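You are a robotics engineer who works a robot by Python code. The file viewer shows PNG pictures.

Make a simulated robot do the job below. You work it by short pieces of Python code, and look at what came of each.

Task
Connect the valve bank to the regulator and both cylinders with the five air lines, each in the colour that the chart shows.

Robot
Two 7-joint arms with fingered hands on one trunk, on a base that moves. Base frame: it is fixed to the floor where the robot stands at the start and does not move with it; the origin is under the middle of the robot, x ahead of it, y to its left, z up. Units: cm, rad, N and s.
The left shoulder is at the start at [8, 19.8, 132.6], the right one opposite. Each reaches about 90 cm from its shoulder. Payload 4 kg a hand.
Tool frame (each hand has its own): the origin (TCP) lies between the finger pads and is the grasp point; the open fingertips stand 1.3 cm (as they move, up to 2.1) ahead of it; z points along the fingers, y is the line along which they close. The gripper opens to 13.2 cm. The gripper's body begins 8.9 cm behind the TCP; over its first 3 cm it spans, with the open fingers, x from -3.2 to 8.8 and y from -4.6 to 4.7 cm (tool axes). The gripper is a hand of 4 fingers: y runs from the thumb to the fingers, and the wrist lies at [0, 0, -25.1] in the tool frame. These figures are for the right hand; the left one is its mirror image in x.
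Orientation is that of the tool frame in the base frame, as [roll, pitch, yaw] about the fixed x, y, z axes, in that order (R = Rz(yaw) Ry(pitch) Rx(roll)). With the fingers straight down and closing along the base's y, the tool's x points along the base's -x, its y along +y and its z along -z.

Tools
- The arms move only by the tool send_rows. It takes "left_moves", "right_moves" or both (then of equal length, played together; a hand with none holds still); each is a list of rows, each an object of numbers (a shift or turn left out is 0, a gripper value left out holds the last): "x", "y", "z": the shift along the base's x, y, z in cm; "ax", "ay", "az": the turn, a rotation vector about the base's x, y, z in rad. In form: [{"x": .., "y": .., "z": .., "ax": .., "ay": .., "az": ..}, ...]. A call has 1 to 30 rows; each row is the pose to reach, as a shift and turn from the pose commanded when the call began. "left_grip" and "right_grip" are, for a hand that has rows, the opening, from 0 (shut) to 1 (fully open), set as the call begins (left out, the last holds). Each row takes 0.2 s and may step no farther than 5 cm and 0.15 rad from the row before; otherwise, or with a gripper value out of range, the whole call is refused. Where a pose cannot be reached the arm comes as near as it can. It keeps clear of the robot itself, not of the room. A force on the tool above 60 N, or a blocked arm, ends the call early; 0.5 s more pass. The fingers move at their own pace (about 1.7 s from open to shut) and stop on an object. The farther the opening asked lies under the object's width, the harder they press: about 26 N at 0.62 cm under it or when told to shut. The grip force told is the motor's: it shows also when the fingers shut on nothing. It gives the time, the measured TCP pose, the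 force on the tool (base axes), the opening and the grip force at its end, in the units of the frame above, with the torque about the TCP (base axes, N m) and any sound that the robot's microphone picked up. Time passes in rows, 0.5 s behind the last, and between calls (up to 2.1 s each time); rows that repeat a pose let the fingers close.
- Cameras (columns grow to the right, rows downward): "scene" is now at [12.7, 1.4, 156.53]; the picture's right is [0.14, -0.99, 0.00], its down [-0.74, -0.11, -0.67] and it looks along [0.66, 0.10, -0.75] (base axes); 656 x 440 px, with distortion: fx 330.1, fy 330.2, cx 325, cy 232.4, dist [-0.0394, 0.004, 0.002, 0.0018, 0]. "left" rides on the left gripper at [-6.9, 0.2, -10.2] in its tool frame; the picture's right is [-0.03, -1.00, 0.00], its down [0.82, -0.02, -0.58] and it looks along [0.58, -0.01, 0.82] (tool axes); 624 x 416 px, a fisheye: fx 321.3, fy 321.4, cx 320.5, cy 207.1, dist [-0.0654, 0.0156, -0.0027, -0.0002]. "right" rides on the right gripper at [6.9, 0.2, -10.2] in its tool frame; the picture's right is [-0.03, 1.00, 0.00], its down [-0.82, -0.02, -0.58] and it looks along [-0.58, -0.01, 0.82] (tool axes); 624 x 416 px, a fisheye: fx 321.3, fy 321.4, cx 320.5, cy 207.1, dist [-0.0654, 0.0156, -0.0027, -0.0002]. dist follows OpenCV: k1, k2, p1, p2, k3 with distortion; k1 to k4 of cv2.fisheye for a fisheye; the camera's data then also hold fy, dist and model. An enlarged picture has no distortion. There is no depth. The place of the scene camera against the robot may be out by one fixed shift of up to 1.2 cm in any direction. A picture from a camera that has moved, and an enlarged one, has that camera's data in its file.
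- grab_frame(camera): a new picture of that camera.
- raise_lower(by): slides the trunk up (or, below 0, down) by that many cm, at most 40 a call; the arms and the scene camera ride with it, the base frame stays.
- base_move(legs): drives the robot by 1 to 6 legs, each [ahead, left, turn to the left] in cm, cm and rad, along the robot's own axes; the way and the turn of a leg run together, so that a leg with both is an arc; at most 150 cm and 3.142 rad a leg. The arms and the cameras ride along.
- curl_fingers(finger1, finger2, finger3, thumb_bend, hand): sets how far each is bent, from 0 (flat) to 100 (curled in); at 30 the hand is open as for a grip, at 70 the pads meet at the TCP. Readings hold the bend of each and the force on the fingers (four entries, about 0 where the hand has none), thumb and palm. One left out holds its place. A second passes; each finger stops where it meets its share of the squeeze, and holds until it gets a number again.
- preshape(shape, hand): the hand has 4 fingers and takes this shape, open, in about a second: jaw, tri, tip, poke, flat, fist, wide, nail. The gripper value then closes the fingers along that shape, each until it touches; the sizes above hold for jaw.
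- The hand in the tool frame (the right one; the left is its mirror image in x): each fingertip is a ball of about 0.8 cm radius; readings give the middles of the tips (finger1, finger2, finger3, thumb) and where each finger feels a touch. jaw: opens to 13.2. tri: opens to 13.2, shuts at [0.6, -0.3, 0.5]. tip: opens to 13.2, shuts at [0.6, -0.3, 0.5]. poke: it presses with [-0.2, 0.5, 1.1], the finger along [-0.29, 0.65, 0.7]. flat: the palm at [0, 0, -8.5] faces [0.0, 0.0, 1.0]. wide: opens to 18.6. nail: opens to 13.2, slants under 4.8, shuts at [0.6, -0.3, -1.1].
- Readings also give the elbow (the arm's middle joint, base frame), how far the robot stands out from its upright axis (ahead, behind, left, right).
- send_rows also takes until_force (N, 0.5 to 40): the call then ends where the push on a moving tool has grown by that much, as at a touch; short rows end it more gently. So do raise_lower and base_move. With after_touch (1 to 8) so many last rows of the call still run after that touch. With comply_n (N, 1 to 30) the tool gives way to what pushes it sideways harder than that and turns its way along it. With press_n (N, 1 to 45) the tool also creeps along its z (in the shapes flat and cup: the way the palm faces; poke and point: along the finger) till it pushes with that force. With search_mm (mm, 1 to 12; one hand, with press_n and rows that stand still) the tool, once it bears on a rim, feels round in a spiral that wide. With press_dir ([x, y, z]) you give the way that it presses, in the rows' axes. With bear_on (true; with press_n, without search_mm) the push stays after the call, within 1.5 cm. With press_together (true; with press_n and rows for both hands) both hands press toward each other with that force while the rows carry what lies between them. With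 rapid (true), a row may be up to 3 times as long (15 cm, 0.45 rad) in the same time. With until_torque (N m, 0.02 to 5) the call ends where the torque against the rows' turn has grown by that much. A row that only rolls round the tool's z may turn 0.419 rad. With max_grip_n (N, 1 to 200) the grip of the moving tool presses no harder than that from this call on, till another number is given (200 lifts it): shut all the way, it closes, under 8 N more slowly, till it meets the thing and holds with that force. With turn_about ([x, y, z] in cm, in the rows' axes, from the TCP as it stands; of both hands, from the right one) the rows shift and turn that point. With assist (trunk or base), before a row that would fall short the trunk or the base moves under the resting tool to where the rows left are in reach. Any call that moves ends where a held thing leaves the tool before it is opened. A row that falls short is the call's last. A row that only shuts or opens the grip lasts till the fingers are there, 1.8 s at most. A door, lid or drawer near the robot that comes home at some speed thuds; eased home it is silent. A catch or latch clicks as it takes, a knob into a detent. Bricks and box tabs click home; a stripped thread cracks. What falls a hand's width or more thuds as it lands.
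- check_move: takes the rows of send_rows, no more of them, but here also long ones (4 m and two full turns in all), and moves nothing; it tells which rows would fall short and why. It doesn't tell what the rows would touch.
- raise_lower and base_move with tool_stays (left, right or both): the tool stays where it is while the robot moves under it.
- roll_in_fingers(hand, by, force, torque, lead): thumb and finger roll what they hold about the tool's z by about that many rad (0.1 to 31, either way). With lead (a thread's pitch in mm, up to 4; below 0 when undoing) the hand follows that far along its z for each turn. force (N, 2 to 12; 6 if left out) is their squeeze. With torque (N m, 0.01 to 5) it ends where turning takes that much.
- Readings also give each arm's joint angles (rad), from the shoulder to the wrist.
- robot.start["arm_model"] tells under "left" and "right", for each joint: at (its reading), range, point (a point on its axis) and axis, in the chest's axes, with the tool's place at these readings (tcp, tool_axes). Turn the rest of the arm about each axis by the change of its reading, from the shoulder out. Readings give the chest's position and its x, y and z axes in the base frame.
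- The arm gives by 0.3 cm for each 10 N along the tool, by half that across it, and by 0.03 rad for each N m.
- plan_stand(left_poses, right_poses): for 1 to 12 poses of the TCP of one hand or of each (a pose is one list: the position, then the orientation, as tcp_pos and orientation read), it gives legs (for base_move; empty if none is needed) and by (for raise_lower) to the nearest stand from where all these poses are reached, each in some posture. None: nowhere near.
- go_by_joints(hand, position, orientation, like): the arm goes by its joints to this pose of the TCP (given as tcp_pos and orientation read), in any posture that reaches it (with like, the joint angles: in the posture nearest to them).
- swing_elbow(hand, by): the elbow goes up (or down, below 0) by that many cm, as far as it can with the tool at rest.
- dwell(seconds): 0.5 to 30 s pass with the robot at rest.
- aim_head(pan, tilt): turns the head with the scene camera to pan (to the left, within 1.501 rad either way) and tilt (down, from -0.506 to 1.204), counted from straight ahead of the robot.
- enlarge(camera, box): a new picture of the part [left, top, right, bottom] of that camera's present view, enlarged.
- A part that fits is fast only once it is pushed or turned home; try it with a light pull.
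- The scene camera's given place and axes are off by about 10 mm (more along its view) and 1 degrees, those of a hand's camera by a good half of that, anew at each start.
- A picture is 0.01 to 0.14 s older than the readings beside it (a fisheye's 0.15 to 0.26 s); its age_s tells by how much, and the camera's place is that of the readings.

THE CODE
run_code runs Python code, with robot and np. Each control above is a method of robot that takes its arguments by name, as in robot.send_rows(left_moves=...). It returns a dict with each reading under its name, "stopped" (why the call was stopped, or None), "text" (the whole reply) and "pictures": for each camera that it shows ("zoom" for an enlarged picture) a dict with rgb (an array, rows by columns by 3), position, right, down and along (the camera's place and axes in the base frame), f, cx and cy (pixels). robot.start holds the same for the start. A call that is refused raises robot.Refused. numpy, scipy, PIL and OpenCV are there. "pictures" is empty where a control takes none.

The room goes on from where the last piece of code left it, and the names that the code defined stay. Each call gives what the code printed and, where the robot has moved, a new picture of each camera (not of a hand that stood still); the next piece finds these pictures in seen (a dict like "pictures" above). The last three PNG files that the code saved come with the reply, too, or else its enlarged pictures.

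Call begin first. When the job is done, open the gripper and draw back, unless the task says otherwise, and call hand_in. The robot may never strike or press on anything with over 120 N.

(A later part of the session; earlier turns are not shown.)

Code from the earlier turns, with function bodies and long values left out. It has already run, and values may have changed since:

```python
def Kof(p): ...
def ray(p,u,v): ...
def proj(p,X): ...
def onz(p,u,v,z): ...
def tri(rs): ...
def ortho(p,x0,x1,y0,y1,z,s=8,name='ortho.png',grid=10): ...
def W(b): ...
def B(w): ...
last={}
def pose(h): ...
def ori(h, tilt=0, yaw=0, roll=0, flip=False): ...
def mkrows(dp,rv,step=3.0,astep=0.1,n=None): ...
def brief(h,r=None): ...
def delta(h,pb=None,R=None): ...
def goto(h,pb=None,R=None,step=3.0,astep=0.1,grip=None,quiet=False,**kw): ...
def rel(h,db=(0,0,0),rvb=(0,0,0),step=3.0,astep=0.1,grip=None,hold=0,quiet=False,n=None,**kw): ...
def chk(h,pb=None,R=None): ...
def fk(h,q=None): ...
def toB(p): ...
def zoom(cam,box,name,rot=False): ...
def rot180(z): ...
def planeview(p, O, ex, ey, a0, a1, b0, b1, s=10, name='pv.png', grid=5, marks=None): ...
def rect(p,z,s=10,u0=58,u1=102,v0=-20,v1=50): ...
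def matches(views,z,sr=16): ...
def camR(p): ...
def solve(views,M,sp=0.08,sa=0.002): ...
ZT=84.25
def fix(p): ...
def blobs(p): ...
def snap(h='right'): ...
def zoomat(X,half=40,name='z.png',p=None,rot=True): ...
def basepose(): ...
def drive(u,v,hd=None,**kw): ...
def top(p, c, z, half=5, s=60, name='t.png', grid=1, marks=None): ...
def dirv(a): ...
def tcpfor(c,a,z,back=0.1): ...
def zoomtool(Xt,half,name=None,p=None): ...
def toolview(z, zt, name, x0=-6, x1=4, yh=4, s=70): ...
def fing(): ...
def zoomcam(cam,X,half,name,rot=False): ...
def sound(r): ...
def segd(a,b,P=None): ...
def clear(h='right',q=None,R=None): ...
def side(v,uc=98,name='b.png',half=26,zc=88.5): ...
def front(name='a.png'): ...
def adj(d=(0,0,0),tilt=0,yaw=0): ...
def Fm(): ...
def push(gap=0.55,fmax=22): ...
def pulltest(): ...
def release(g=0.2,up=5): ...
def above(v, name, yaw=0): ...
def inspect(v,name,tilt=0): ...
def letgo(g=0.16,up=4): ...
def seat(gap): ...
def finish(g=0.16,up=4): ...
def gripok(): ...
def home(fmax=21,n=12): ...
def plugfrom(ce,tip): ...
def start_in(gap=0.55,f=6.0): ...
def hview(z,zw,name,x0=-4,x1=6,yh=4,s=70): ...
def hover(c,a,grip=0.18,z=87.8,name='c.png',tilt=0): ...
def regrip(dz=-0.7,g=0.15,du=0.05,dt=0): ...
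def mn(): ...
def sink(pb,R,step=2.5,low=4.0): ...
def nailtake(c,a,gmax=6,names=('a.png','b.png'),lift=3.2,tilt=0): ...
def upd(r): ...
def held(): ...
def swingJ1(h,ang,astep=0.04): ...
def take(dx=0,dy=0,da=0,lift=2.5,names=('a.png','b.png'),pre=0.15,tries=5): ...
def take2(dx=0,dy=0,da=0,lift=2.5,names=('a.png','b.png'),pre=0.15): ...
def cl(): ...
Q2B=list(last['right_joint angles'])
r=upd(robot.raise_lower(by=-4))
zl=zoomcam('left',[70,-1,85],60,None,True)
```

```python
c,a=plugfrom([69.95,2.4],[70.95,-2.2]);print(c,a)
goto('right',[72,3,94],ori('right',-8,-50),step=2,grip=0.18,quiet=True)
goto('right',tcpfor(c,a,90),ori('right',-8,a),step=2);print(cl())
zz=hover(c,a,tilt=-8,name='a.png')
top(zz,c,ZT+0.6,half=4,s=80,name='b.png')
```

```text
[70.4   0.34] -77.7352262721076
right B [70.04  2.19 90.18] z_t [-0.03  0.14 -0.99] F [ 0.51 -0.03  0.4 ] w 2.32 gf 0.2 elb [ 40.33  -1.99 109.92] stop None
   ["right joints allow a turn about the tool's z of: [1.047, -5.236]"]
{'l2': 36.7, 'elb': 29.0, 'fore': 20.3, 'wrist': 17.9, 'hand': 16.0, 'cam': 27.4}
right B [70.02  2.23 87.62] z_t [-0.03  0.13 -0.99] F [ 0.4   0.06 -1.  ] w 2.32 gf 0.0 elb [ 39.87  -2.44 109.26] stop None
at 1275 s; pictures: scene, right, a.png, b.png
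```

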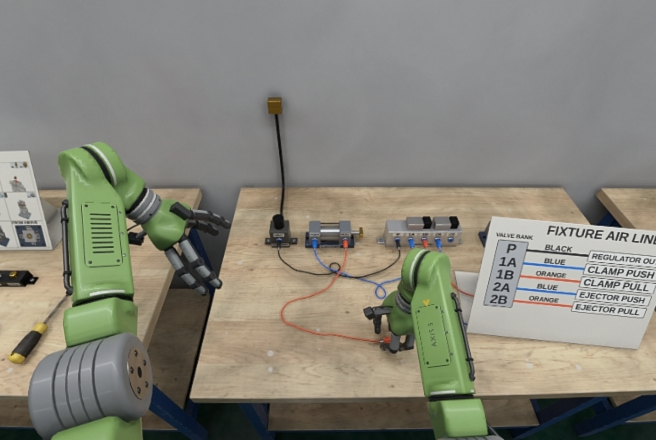

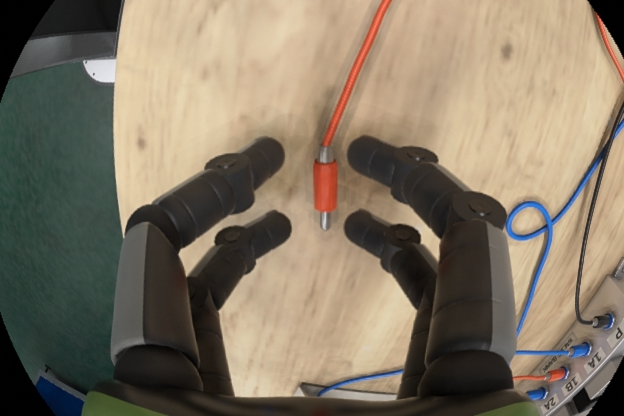

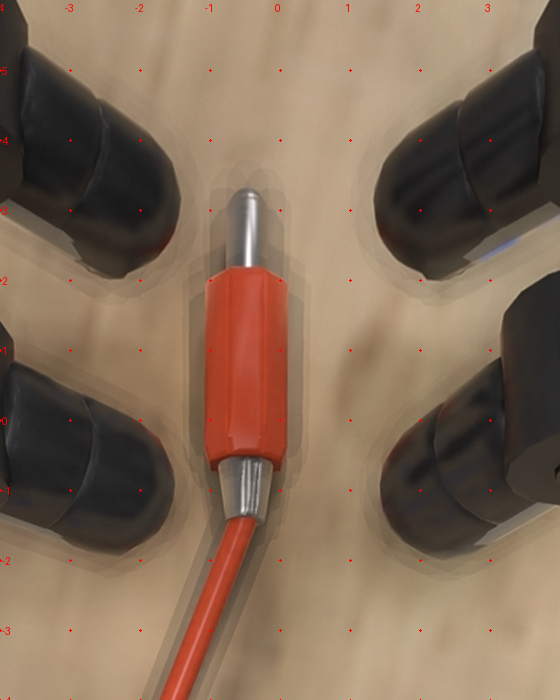

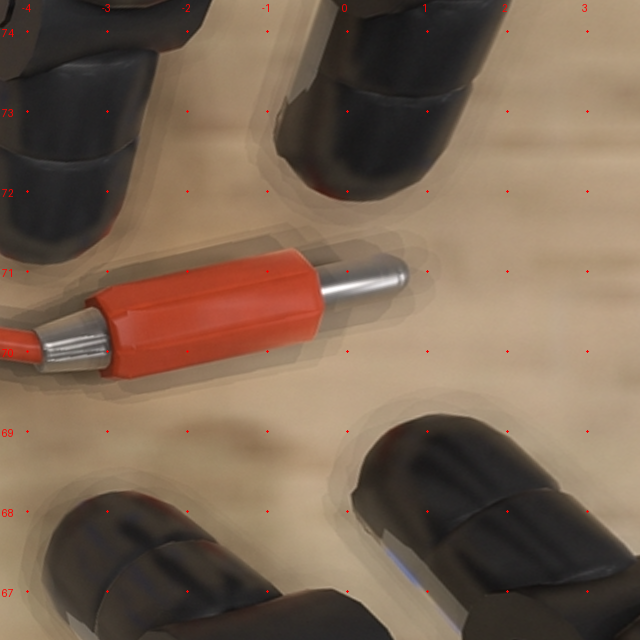

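```python
c,a=plugfrom([70.05,3.85],[71.0,-0.77]);print(c,a)
zz=hover(c,a,tilt=-8,name='c.png',z=87.2)
```

```text
[70.48  1.78] -78.38036362602091
right B [70.05  3.67 87.23] z_t [-0.03  0.14 -0.99] F [-0.3  -0.04  0.  ] w 2.32 gf 0.0 elb [ 39.91  -1.87 108.99] stop None
at 1276 s; pictures: scene, right, c.png
```

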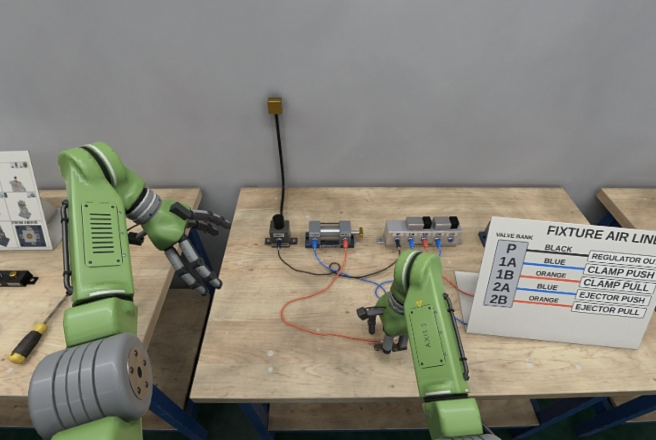

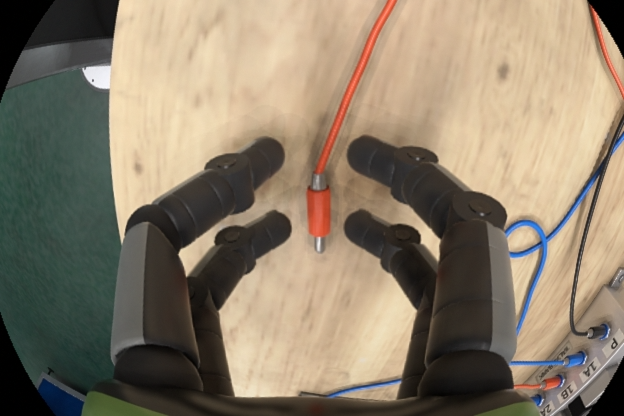

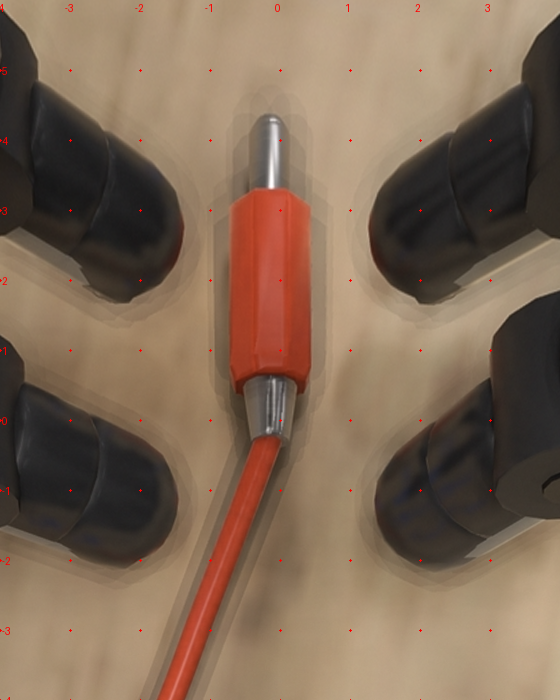

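```python
ok=take(dx=0,dy=0.08,tries=6);print(ok)
```

```text
touch [70.16  3.57 85.75] True
gf 26.3 [0.0, 23.9, 22.8, 0.1, 0.0, 0.1] [None, [-1.85, 0.36, 0.5], [-1.96, -0.74, 0.68], None]
right B [69.95  3.66 87.94] z_t [-0.03  0.14 -0.99] F [ 0.21 -0.07 -1.  ] w 0.0 gf 25.9 elb [ 39.94  -1.89 108.84] stop None
ff [0.1, 20.9, 21.1, 0.0, 0.0, 0.0] tips [[1.8, 0.52, 0.4], [-1.8, 0.65, 0.43], [-1.78, -0.8, 0.52], [1.75, -0.34, 0.36]] bend [71.0, 71.0, 70.0, 71.0]
[None, [-1.68, 0.47, 1.19], [-1.81, -0.7, 1.23], None]
True
at 1285 s; pictures: scene, right, a.png, b.png
```

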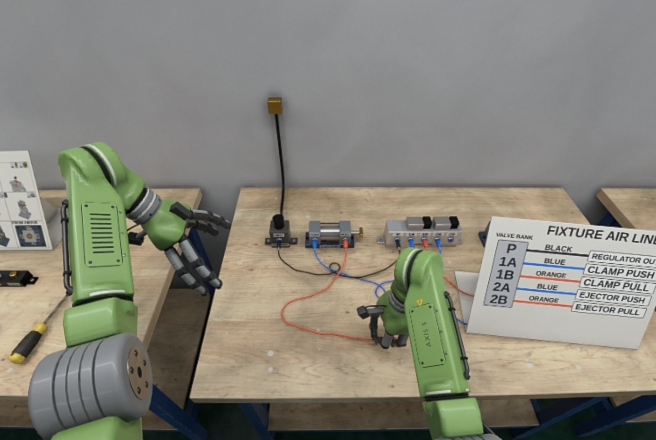

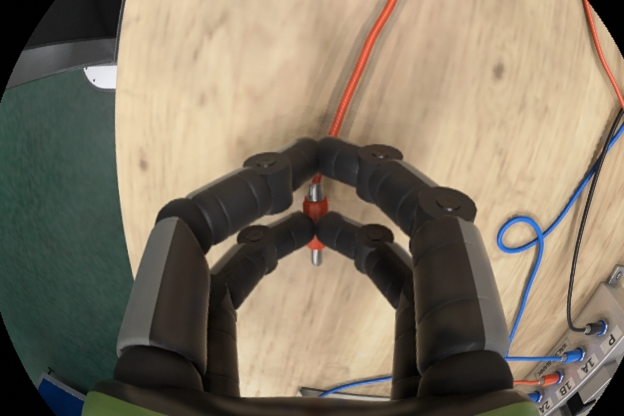

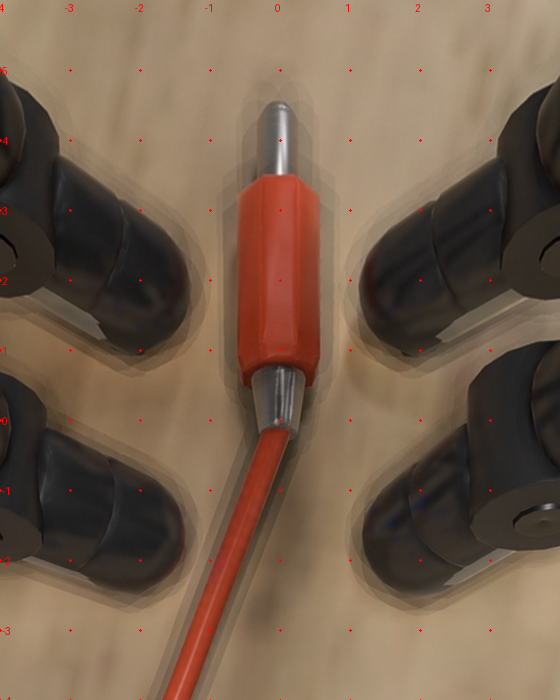

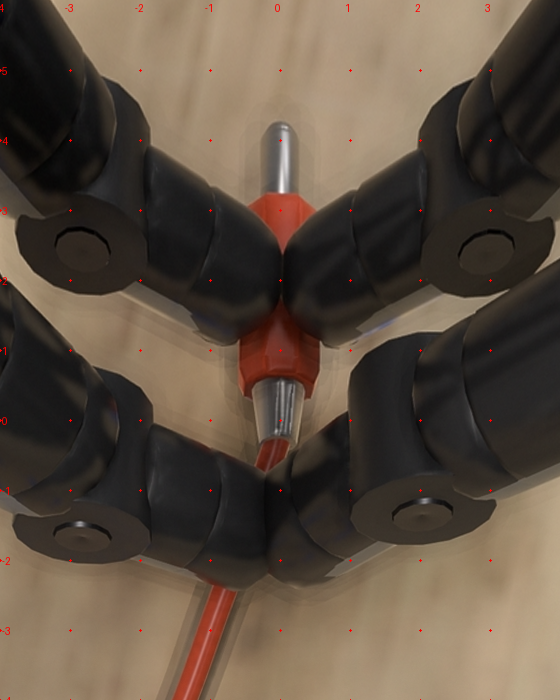

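```python
goto('right',[72,3,91],ori('right',-8,-68),step=1.2,astep=0.06,quiet=True)
goto('right',[79,-1,91.5],ori('right',-8,-20),step=1.0,astep=0.06);print(held(),last.get('right_touch'))
r=upd(robot.raise_lower(by=float(last['trunk travel left (down, up)'][1])-0.5))
drive(33.9,14);brief('right');brief('left');print(held(),cl())
goto('right',[93.5,-8,95],ori('right',-8,0),step=1.0,astep=0.06);print(held(),last.get('right_touch'),cl())
r=upd(robot.swing_elbow(hand='right',by=5));print(cl(),B(last['right_elbow']),last['right_joint angles'],Q2B)
front()
```

```text
right B [79.16 -1.09 91.51] z_t [-0.14  0.05 -0.99] F [ 0.13 -0.18  0.  ] w 0.0 gf 26.0 elb [ 51.4   -2.22 116.5 ] stop None
   ["right joints allow a turn about the tool's z of: [2.094, -4.189]"]
True [None, [-1.87, 0.55, 1.19], [-1.77, -0.6, 1.21], None]
base (array([33.25, 14.17]), 0.00799999999999998) None
right B [92.06 -4.3  97.12] z_t [-0.14  0.05 -0.99] F [-0.23  0.88  0.7 ] w 0.0 gf 26.2 elb [ 64.35  -5.7  122.66] stop None
left B [ 89.67  35.87 116.04] z_t [ 0.04 -0.53 -0.85] F [ 0.31 -0.06  0.3 ] w 13.23 gf 0.1 elb [ 59.99  40.   128.83] stop None
True {'l2': 22.4, 'elb': 14.9, 'fore': 13.4, 'wrist': 11.7, 'hand': 10.9, 'cam': 15.5}
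right B [93.29 -7.93 94.95] z_t [-0.14  0.   -0.99] F [-0.18 -0.13 -0.2 ] w 0.0 gf 25.8 elb [ 65.78  -7.07 123.12] stop None
   ["right joints allow a turn about the tool's z of: [2.269, -3.84]"]
True [None, [-1.83, 0.46, 1.21], [-1.8, -0.56, 1.19], None] {'l2': 21.2, 'elb': 13.1, 'fore': 11.0, 'wrist': 9.4, 'hand': 8.9, 'cam': 9.8}
{'l2': 22.9, 'elb': 14.6, 'fore': 11.7, 'wrist': 9.4, 'hand': 8.9, 'cam': 9.8} [ 66.93  -6.89 127.6 ] [0.044, 0.49, 0.822, 0.122, 2.52, 1.913, 0.915] [0.258, 0.75, 0.407, 0.173, 2.564, 1.763, 0.77]
at 1296 s; pictures: scene, right, left, a.png
```

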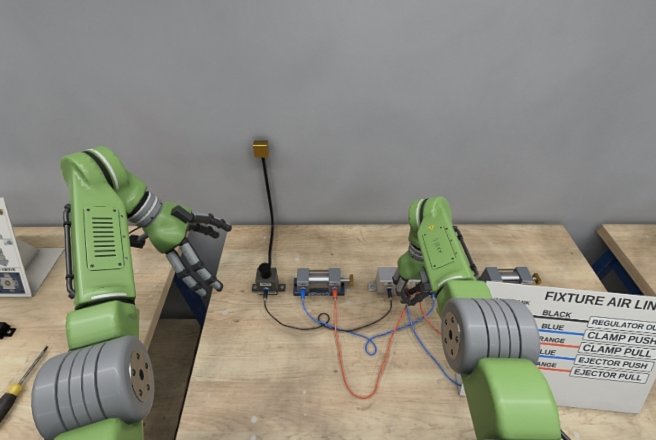

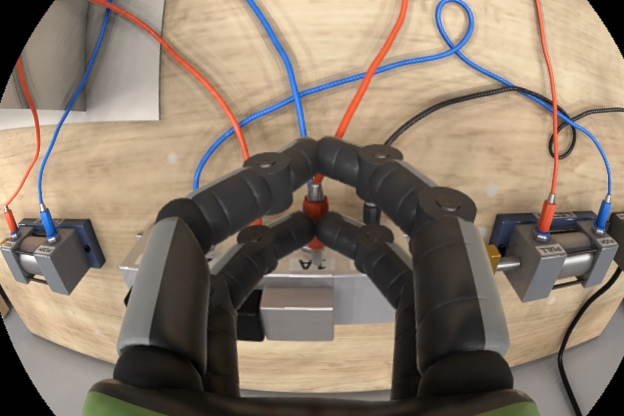

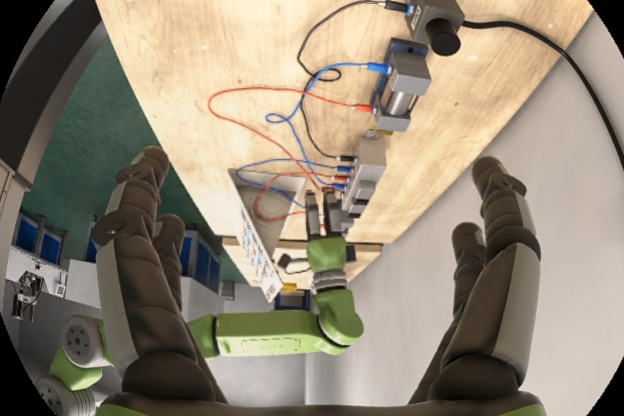

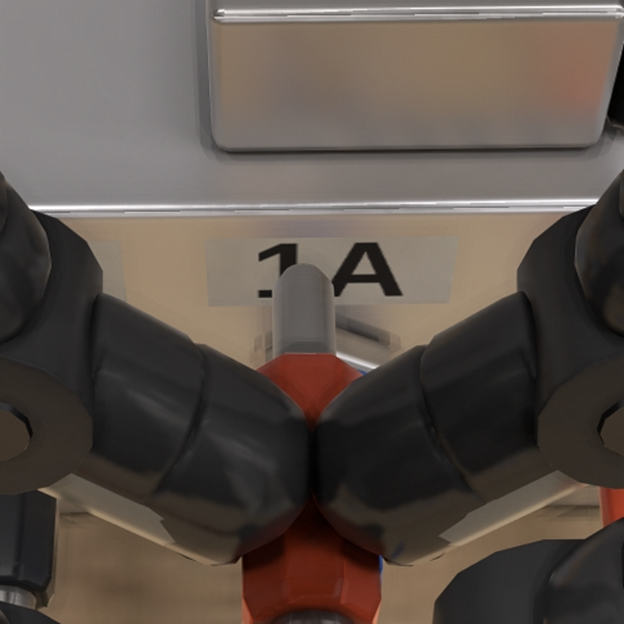

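```python
for P in [[94.2,-11,92.5],[94.2,-15,92.3],[94.2,-18,92.1],[94.1,-20.35,92.0]]:
    goto('right',P,ori('right',-8,0),step=1.0,quiet=True);print(B(last['right_tcp_pos']),cl(),last['trunk travel left (down, up)'],Fm(),held())
    if mn()<0.9: break
r=upd(robot.swing_elbow(hand='right',by=4));print(cl())
goto('right',[93.9,-20.35,89.8],ori('right',-8,0),step=0.8,quiet=True);print(B(last['right_tcp_pos']),cl(),Fm(),held())
chk('left',[91,20,107],ori('left',36,-86))
goto('left',[91,20,107],ori('left',36,-86),step=2)
upd(robot.dwell(seconds=0.5));print(cl(),B(last['right_tcp_pos']))
front();side(-20.4,half=24)
```

```text
[ 94.29 -11.07  92.55] {'l2': 20.3, 'elb': 11.7, 'fore': 8.3, 'wrist': 7.4, 'hand': 7.3, 'cam': 7.2} [-84.2, -0.2] [ 0.01  0.61 -0.7 ] True
[ 94.18 -15.03  91.95] {'l2': 18.9, 'elb': 9.6, 'fore': 5.5, 'wrist': 5.0, 'hand': 5.0, 'cam': 3.9} [-83.0, 1.0] [-0.79 -0.12 -0.3 ] True
[ 94.02 -17.96  92.37] {'l2': 18.2, 'elb': 8.7, 'fore': 4.5, 'wrist': 4.1, 'hand': 4.0, 'cam': 1.9} [-82.0, 2.0] [-0.11  0.08  0.6 ] True
[ 94.2  -20.25  92.02] {'l2': 17.6, 'elb': 7.9, 'fore': 3.6, 'wrist': 3.8, 'hand': 3.7, 'cam': 1.6} [-82.0, 2.0] [ 1.43 -0.09 -0.2 ] True
{'l2': 18.4, 'elb': 8.8, 'fore': 4.2, 'wrist': 3.7, 'hand': 3.7, 'cam': 1.6}
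[ 94.02 -20.48  89.79] {'l2': 17.4, 'elb': 7.6, 'fore': 2.1, 'wrist': 3.5, 'hand': 3.6, 'cam': 2.3} [-0.45 -0.37  0.4 ] True
every row is in reach
left fingertips at the last pose, as now bent (base frame): [[85.6, 8.3, 105.5], [85.4, 5.4, 107.6], [100.2, 4.3, 107.7], [100.4, 7.2, 105.5]]
left B [ 90.99  19.91 107.08] z_t [ 0.04 -0.59 -0.81] F [-0.93 -1.25  0.1 ] w 13.23 gf 0.2 elb [ 60.67  34.33 117.41] stop None
   ["left joints allow a turn about the tool's z of: [2.269, -3.665]"]
{'l2': 17.1, 'elb': 7.3, 'fore': 2.0, 'wrist': 3.8, 'hand': 3.9, 'cam': 2.6} [ 93.88 -20.55  89.7 ]
at 1308 s; pictures: scene, right, left, a.png, b.png
```

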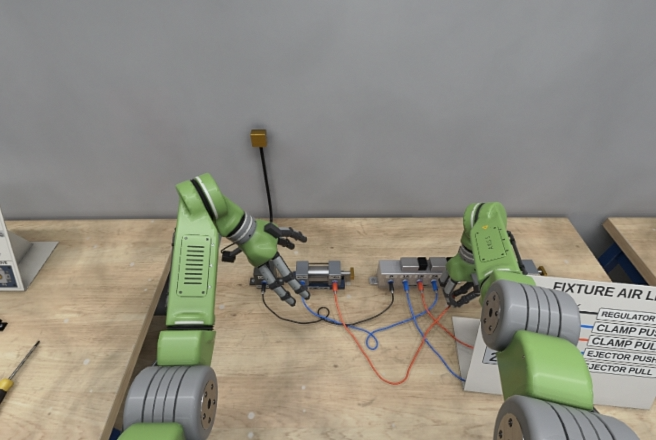

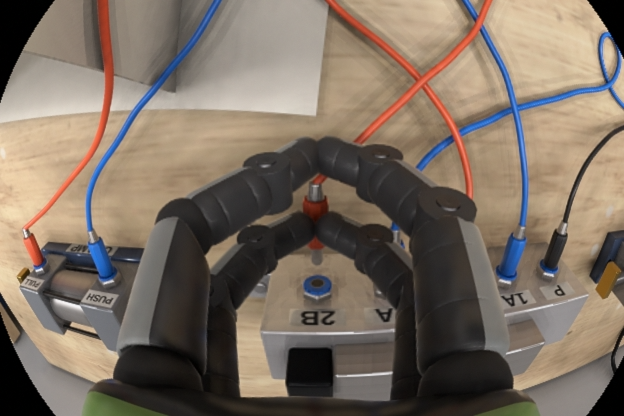

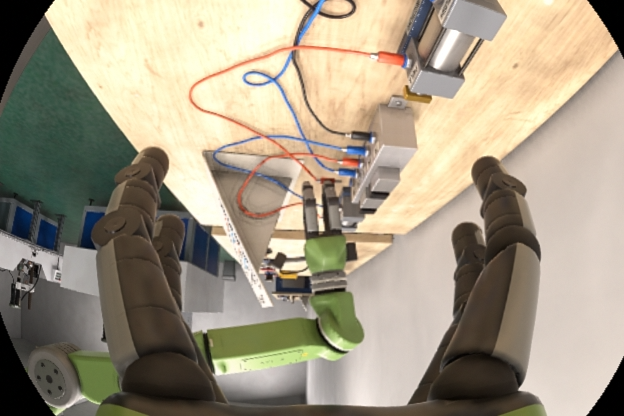

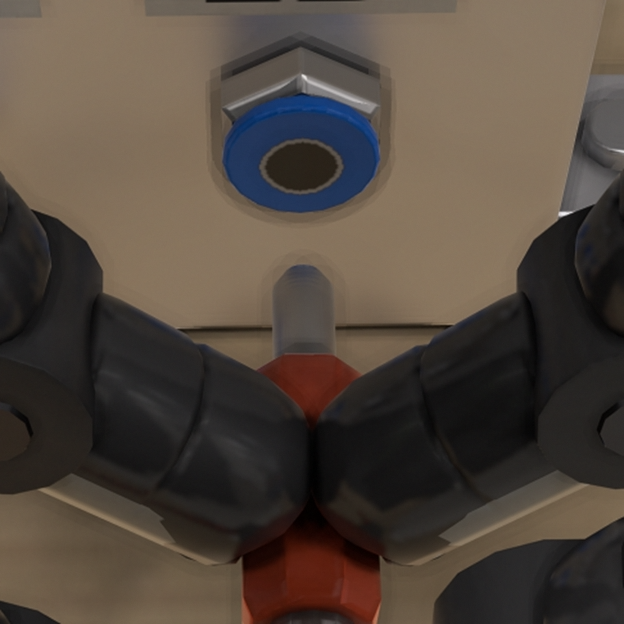

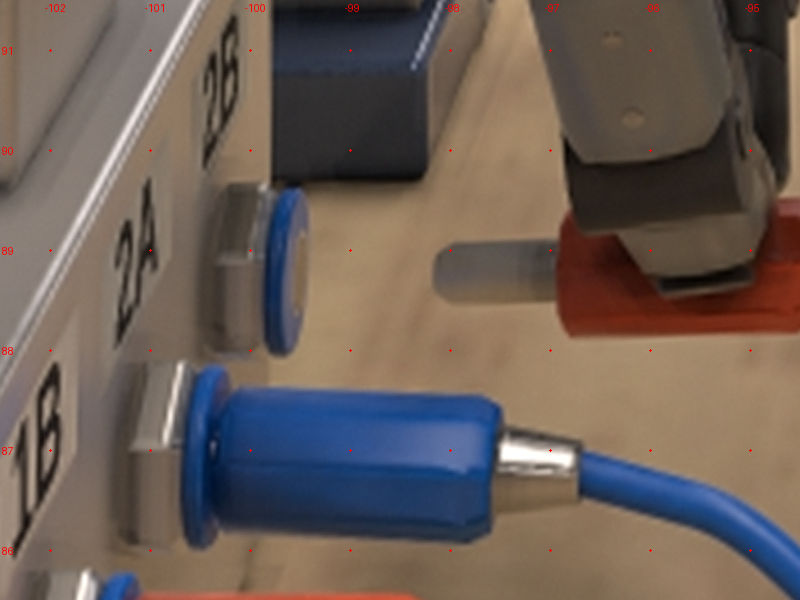

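```python
rel('right',(0.85,0,0),step=0.5,hold=3);print(cl())
front();side(-20.4,half=24)
```

```text
right B [ 94.77 -20.36  89.95] z_t [-0.15  0.   -0.99] F [-0.01  0.1   0.  ] w 0.0 gf 25.4 elb [ 70.07 -13.12 125.42] stop None
   ["right joints allow a turn about the tool's z of: [2.269, -3.665]"]
{'l2': 16.7, 'elb': 7.0, 'fore': 2.5, 'wrist': 4.6, 'hand': 4.7, 'cam': 3.3}
at 1309 s; pictures: scene, right, a.png, b.png
```

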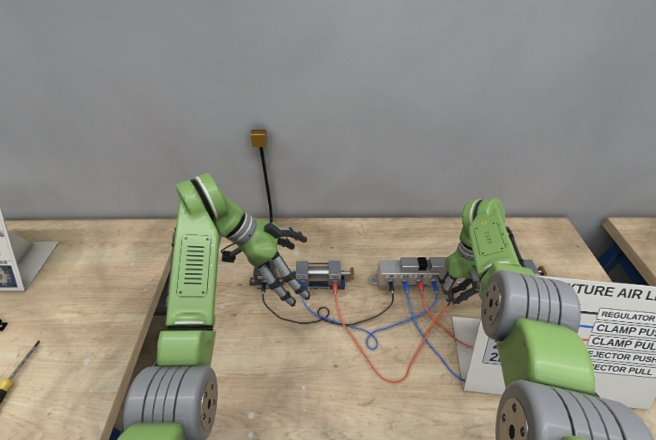

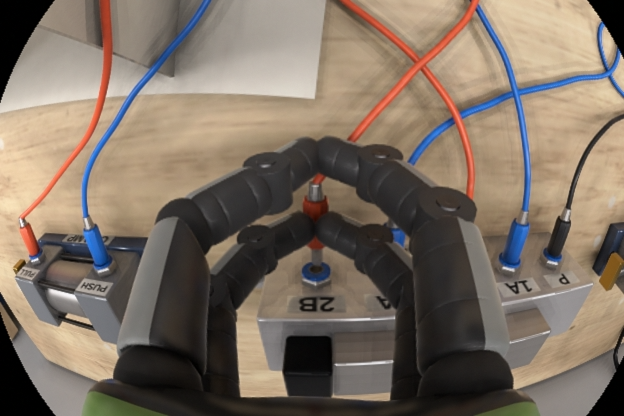

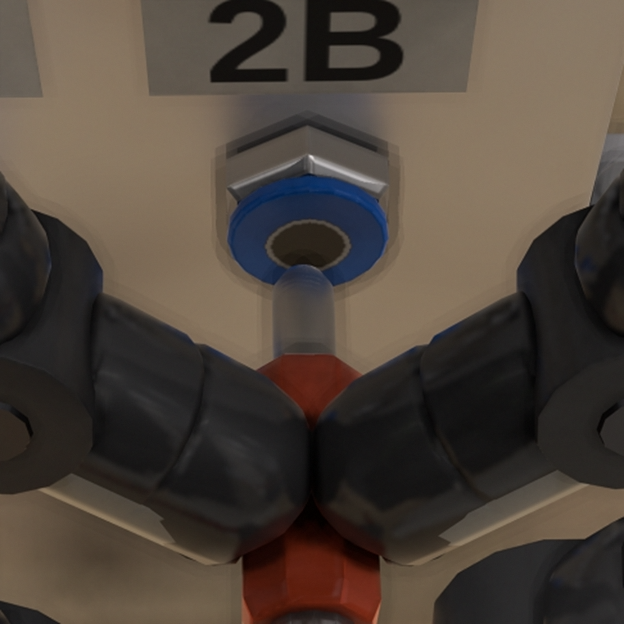

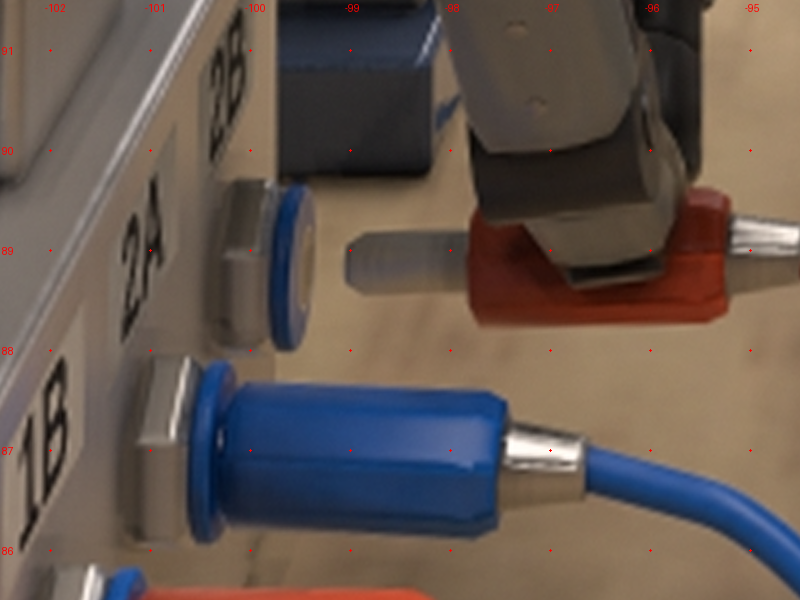

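```python
rel('right',(0,-0.05,-0.09),hold=2,quiet=True)
ok=start_in(0.43,f=5.5);print(ok,last.get('right_touch'),cl())
front();side(-20.4,half=24)
```

```text
[ 95.27 -20.51  89.76] went 0.59 [ 0.2  -0.18 -0.18] [20.8, 21.2]
[ 95.5  -20.48  89.79] went 0.82 [-1.23  0.36 -0.22] [20.9, 20.4]
[ 95.65 -20.53  89.7 ] went 0.97 [-3.87  0.39  1.68] [21.0, 20.8]
[ 95.82 -20.42  89.82] went 1.13 [-3.57  1.18  0.54] [21.0, 20.4]
[ 96.05 -20.5   89.81] went 1.37 [-7.39  1.34  1.63] [21.0, 20.7]
True [None, [-1.88, 0.51, 1.14], [-1.93, -0.61, 1.35], None] {'l2': 16.3, 'elb': 6.7, 'fore': 3.3, 'wrist': 5.9, 'hand': 5.9, 'cam': 4.4}
at 1316 s; pictures: scene, right, a.png, b.png
```

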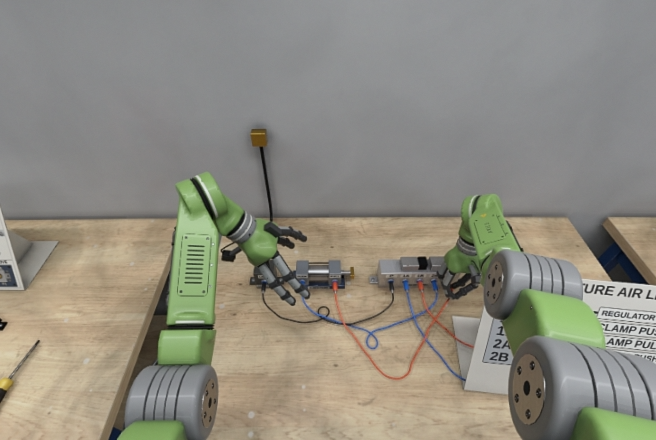

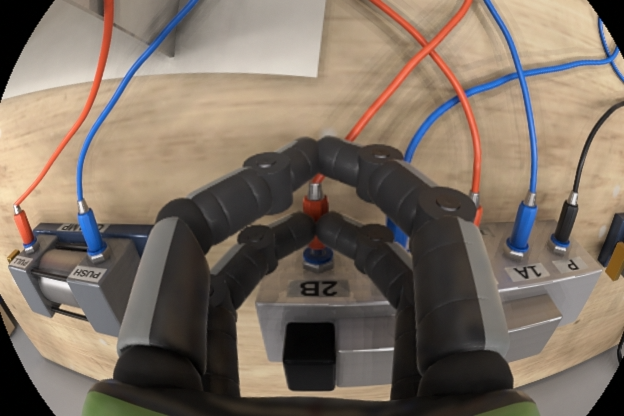

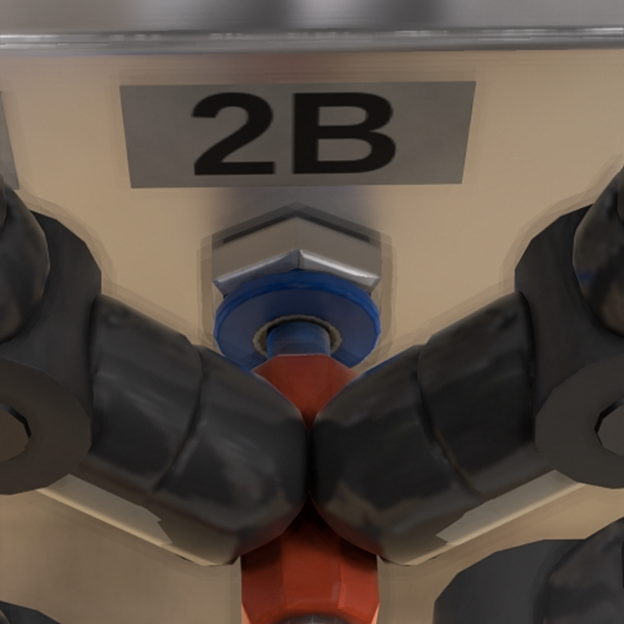

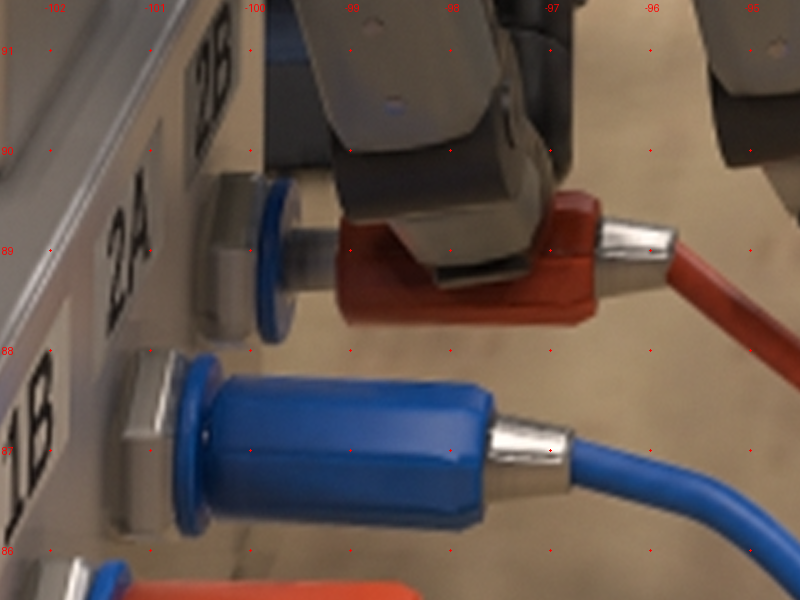

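```python
chk('right',[97.4,-20.45,88.9],None);print(last['right_joint angles'],last['trunk travel left (down, up)'])
regrip(dz=-0.82,g=0.14,du=0.0);print(cl(),Fm())
front();side(-20.4,half=24)
```

```text
right hand would fall short: row 1 (row 1: the arm is stretched; short by 1.6 cm and 0.0 rad; the last pose is in reach with the trunk moved by -5.0 cm; with assist the robot looks for a place from which the rows are in reach)
right fingertips at the last pose, as now bent (base frame): [[91.9, -33.6, 88.7], [95.4, -33.9, 88.2], [95.2, -35.4, 88.1], [91.8, -34.5, 88.7]]
[0.253, 1.122, -0.098, 0.264, 2.583, 1.719, 0.803] [-80.8, 3.2]
right B [ 95.96 -20.42  88.99] z_t [-0.14  0.   -0.99] F [ 0.29  0.75 -1.1 ] w 0.29 gf 26.5 elb [ 71.5  -13.47 125.21] stop None
   ["right joints allow a turn about the tool's z of: [2.094, -3.84]"]
ff [0.1, 23.4, 23.0, 0.1, 0.1, 0.1] tips [[1.81, 0.39, 0.33], [-1.75, 1.02, 0.44], [-1.76, -1.15, 0.55], [1.73, -0.46, 0.37]] bend [72.0, 69.0, 69.0, 71.0]
[None, [-1.8, 0.57, 0.4], [-1.8, -0.6, 0.47], None]
{'l2': 15.7, 'elb': 6.1, 'fore': 2.6, 'wrist': 6.0, 'hand': 6.1, 'cam': 4.7} [-0.22  0.1  -0.45]
at 1322 s; pictures: scene, right, a.png, b.png
```

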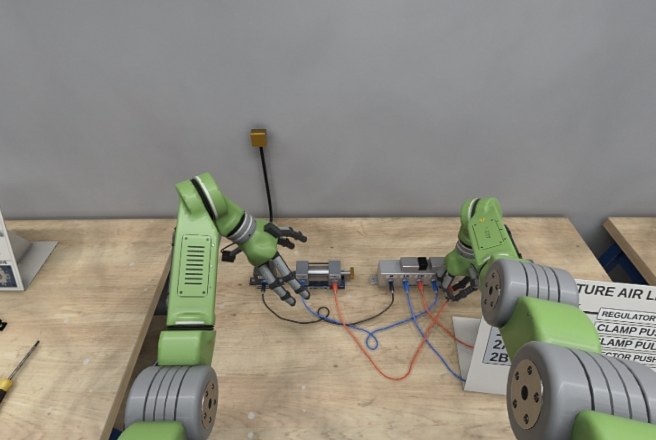

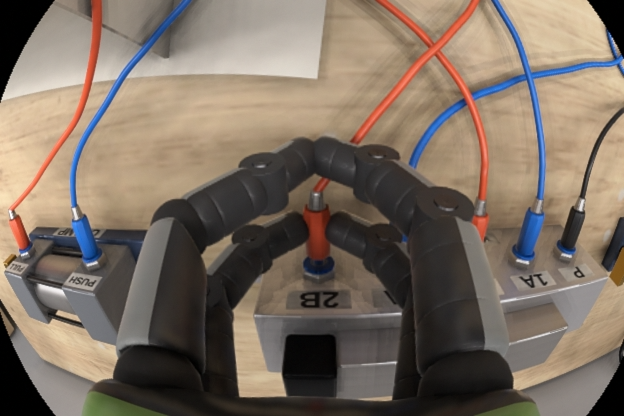

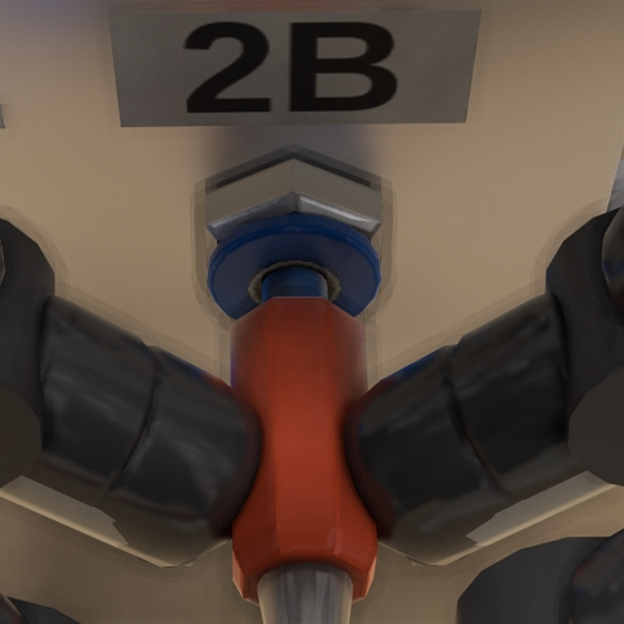

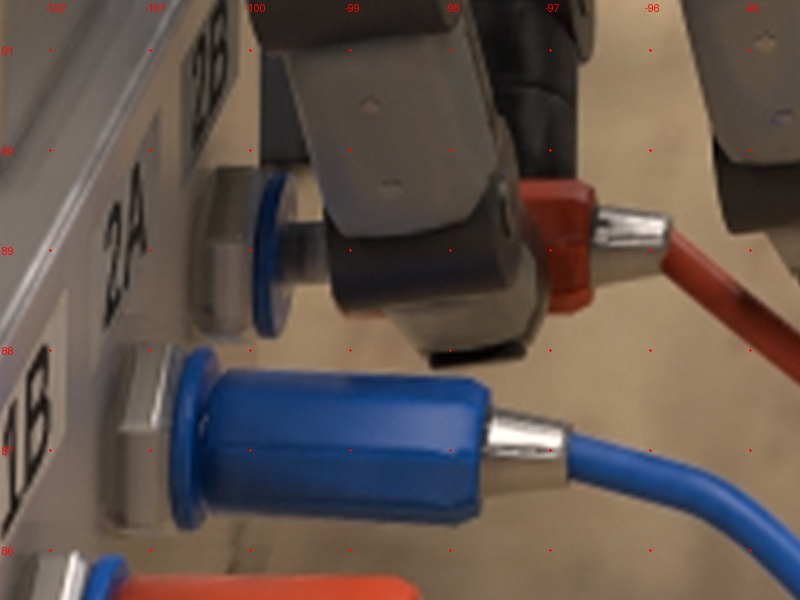

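```python
rel('right',grip=0.14,hold=4,quiet=True)
t,R=pose('right');pt=R@np.array([-1.8,0,0.45])
rows=mkrows(np.zeros(3),W(np.radians([0,-6,0])),step=0.5,astep=0.02);rows+=[rows[-1]]*2
r=upd(robot.send_rows(right_moves=rows,turn_about=list(map(float,pt))));brief('right');print(cl(),last['right_joint angles'],last['trunk travel left (down, up)'])
t=B(last['right_tcp_pos']);chk('right',t+np.array([2.0,0,0]),None)
front();side(-20.4,half=24)
```

```text
right B [ 95.95 -20.42  88.85] z_t [-0.04  0.   -1.  ] F [-0.53  1.54  0.3 ] w 1.81 gf 0.1 elb [ 67.69 -12.67 120.47] stop None
{'l2': 16.0, 'elb': 6.2, 'fore': 0.2, 'wrist': 3.9, 'hand': 4.3, 'cam': 4.0} [0.264, 0.712, 0.227, 0.557, 2.543, 1.857, 0.723] [-80.8, 3.2]
every row is in reach
right fingertips at the last pose, as now bent (base frame): [[92.4, -32.5, 88.3], [95.9, -32.9, 88.2], [95.4, -36.4, 88.2], [91.9, -35.8, 88.3]]
at 1326 s; pictures: scene, right, a.png, b.png
```

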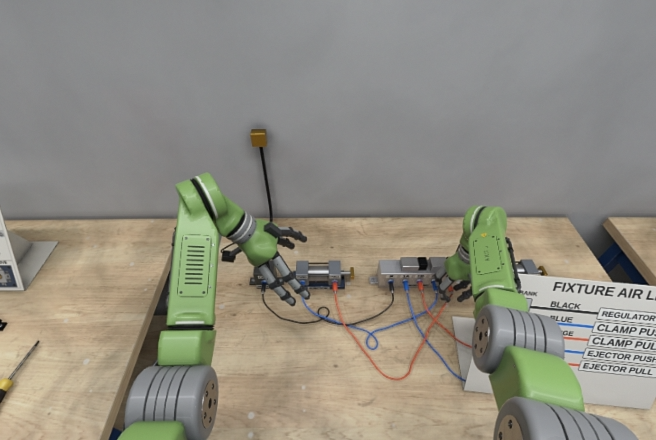

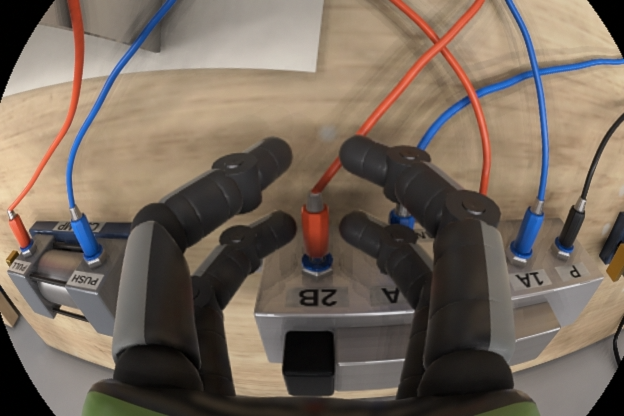

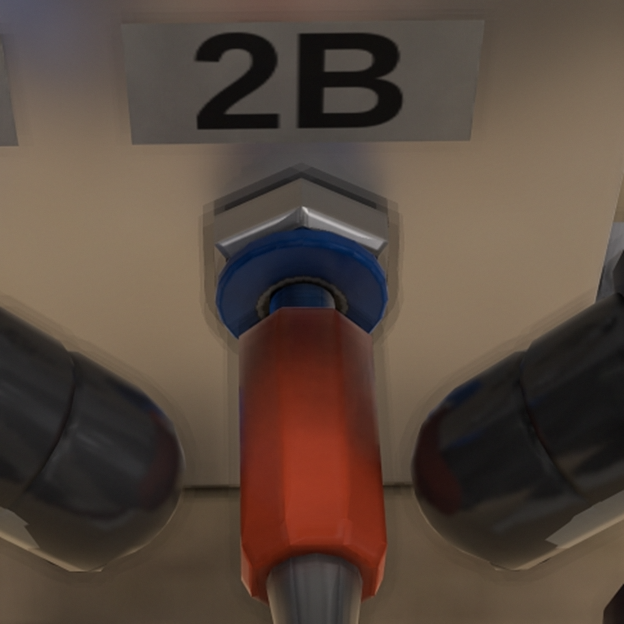

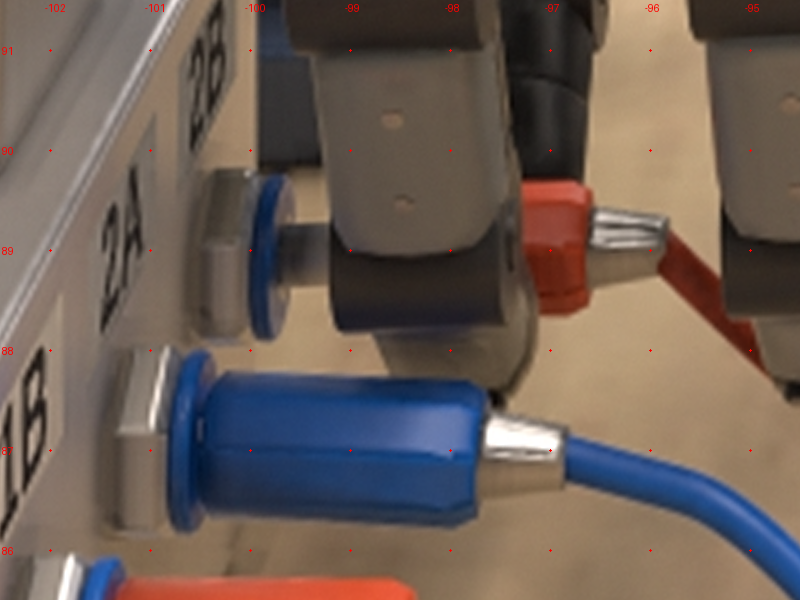

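```python
zoomcam('left',[88,-20,108],60,'a.png',True)
r=upd(robot.swing_elbow(hand='right',by=5));brief('right');print(cl(),last['right_joint angles'],last['trunk travel left (down, up)'])
zoomcam('left',[88,-20,108],60,'b.png',True)
front('c.png')
```

```text
right B [ 95.95 -20.48  88.72] z_t [-0.04  0.   -1.  ] F [-0.32 -0.55  0.6 ] w 1.81 gf 0.0 elb [ 68.86 -12.87 124.79] stop None
{'l2': 17.3, 'elb': 7.4, 'fore': 1.4, 'wrist': 3.9, 'hand': 4.4, 'cam': 4.2} [0.264, 0.77, 0.279, 0.281, 2.642, 1.635, 0.822] [-80.8, 3.2]
at 1327 s; pictures: scene, a.png, b.png, c.png
```

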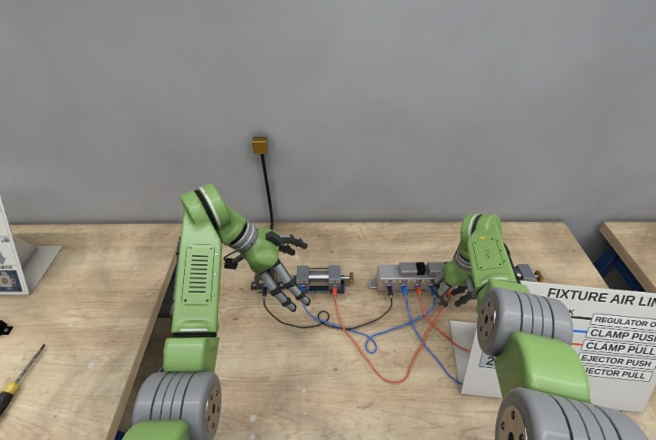

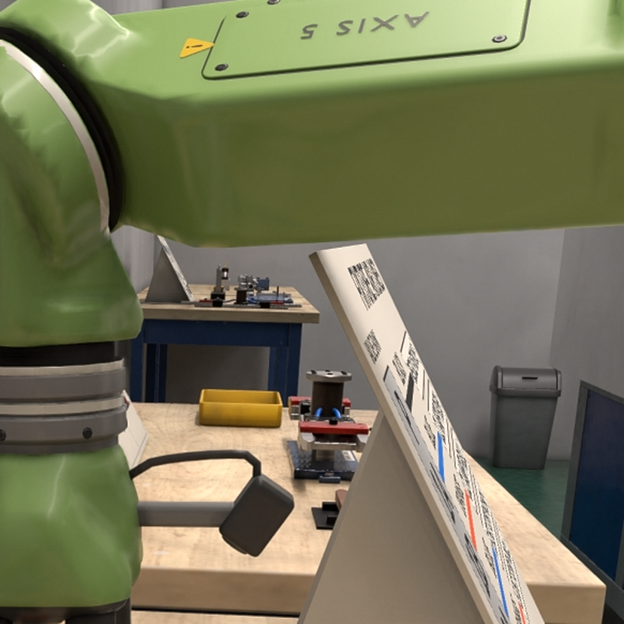

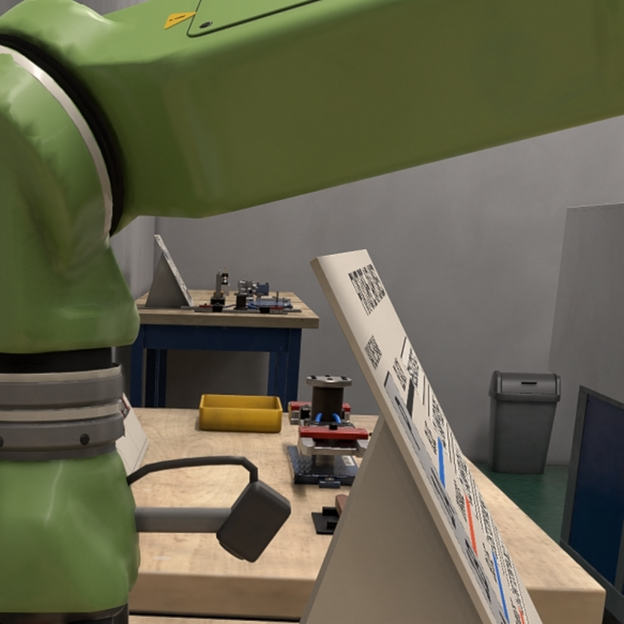

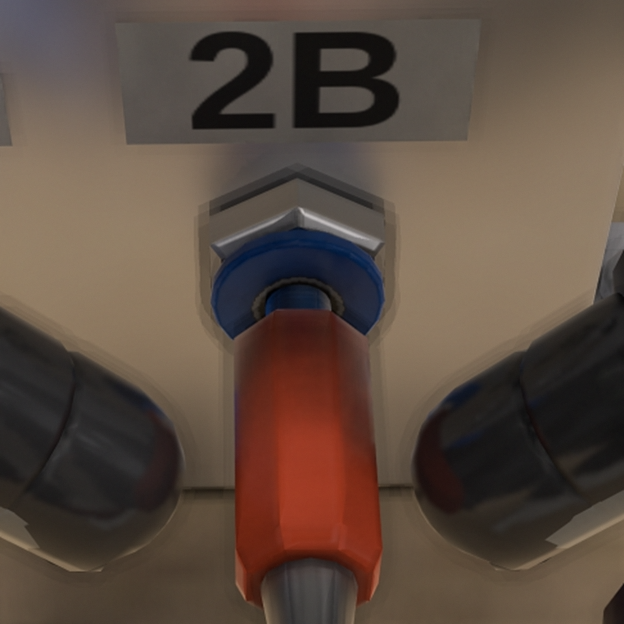

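```python
rel('right',(-0.1,-0.06,0),hold=1,quiet=True)
rel('right',grip=0,hold=7,max_grip_n=200);fing();print(last.get('right_touch'),Fm(),cl())
if gripok() and mn()>0.5:
    ok=home();print(ok,last.get('right_touch'),cl())
front();side(-20.4,half=24)
```

```text
right B [ 95.72 -20.5   88.63] z_t [-0.04  0.   -1.  ] F [ 0.83  0.53 -0.5 ] w 0.0 gf 25.7 elb [ 68.37 -12.99 124.36] stop None
   ["right joints allow a turn about the tool's z of: [2.094, -3.84]"]
ff [0.0, 24.1, 23.8, 0.0, 0.1, 0.0] tips [[1.78, 0.6, 0.64], [-1.93, 1.11, 0.51], [-1.84, -1.02, 0.52], [1.75, -0.37, 0.53]] bend [70.0, 69.0, 69.0, 70.0]
[None, [-1.72, 0.72, 0.49], [-1.81, -0.65, 0.55], None] [ 0.12  0.09 -0.42] {'l2': 17.2, 'elb': 7.3, 'fore': 1.1, 'wrist': 3.7, 'hand': 4.2, 'cam': 4.0}
[ 95.87 -20.58  88.65] went 0.15 [-3.46  0.07  0.01] [] [23.9, 24.1]
[ 95.92 -20.57  88.66] went 0.20 [-7.4  -0.16 -0.11] [] [23.8, 24.3]
[ 96.11 -20.51  88.56] went 0.39 [-11.31  -0.53   0.69] [] [23.8, 24.3]
[ 96.44 -20.62  88.62] went 0.72 [-10.36  -0.81   0.76] [] [23.5, 24.5]
[ 96.48 -20.62  88.64] went 0.76 [-14.12  -0.07   0.85] [] [23.8, 24.5]
[ 96.47 -20.55  88.53] went 0.75 [-19.45  -0.35   4.17] [] [24.5, 25.2]
[ 96.63 -20.52  88.57] went 0.91 [-20.58  -1.36   3.93] [] [24.1, 25.5]
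[ 96.71 -20.61  88.52] went 1.00 [-21.31  -0.08   3.9 ] [] [24.1, 25.3]
True [None, [-1.83, 0.6, 0.5], [-1.81, -0.65, 0.47], None] {'l2': 16.9, 'elb': 7.2, 'fore': 2.0, 'wrist': 4.9, 'hand': 5.3, 'cam': 4.9}
at 1337 s; pictures: scene, right, a.png, b.png
```

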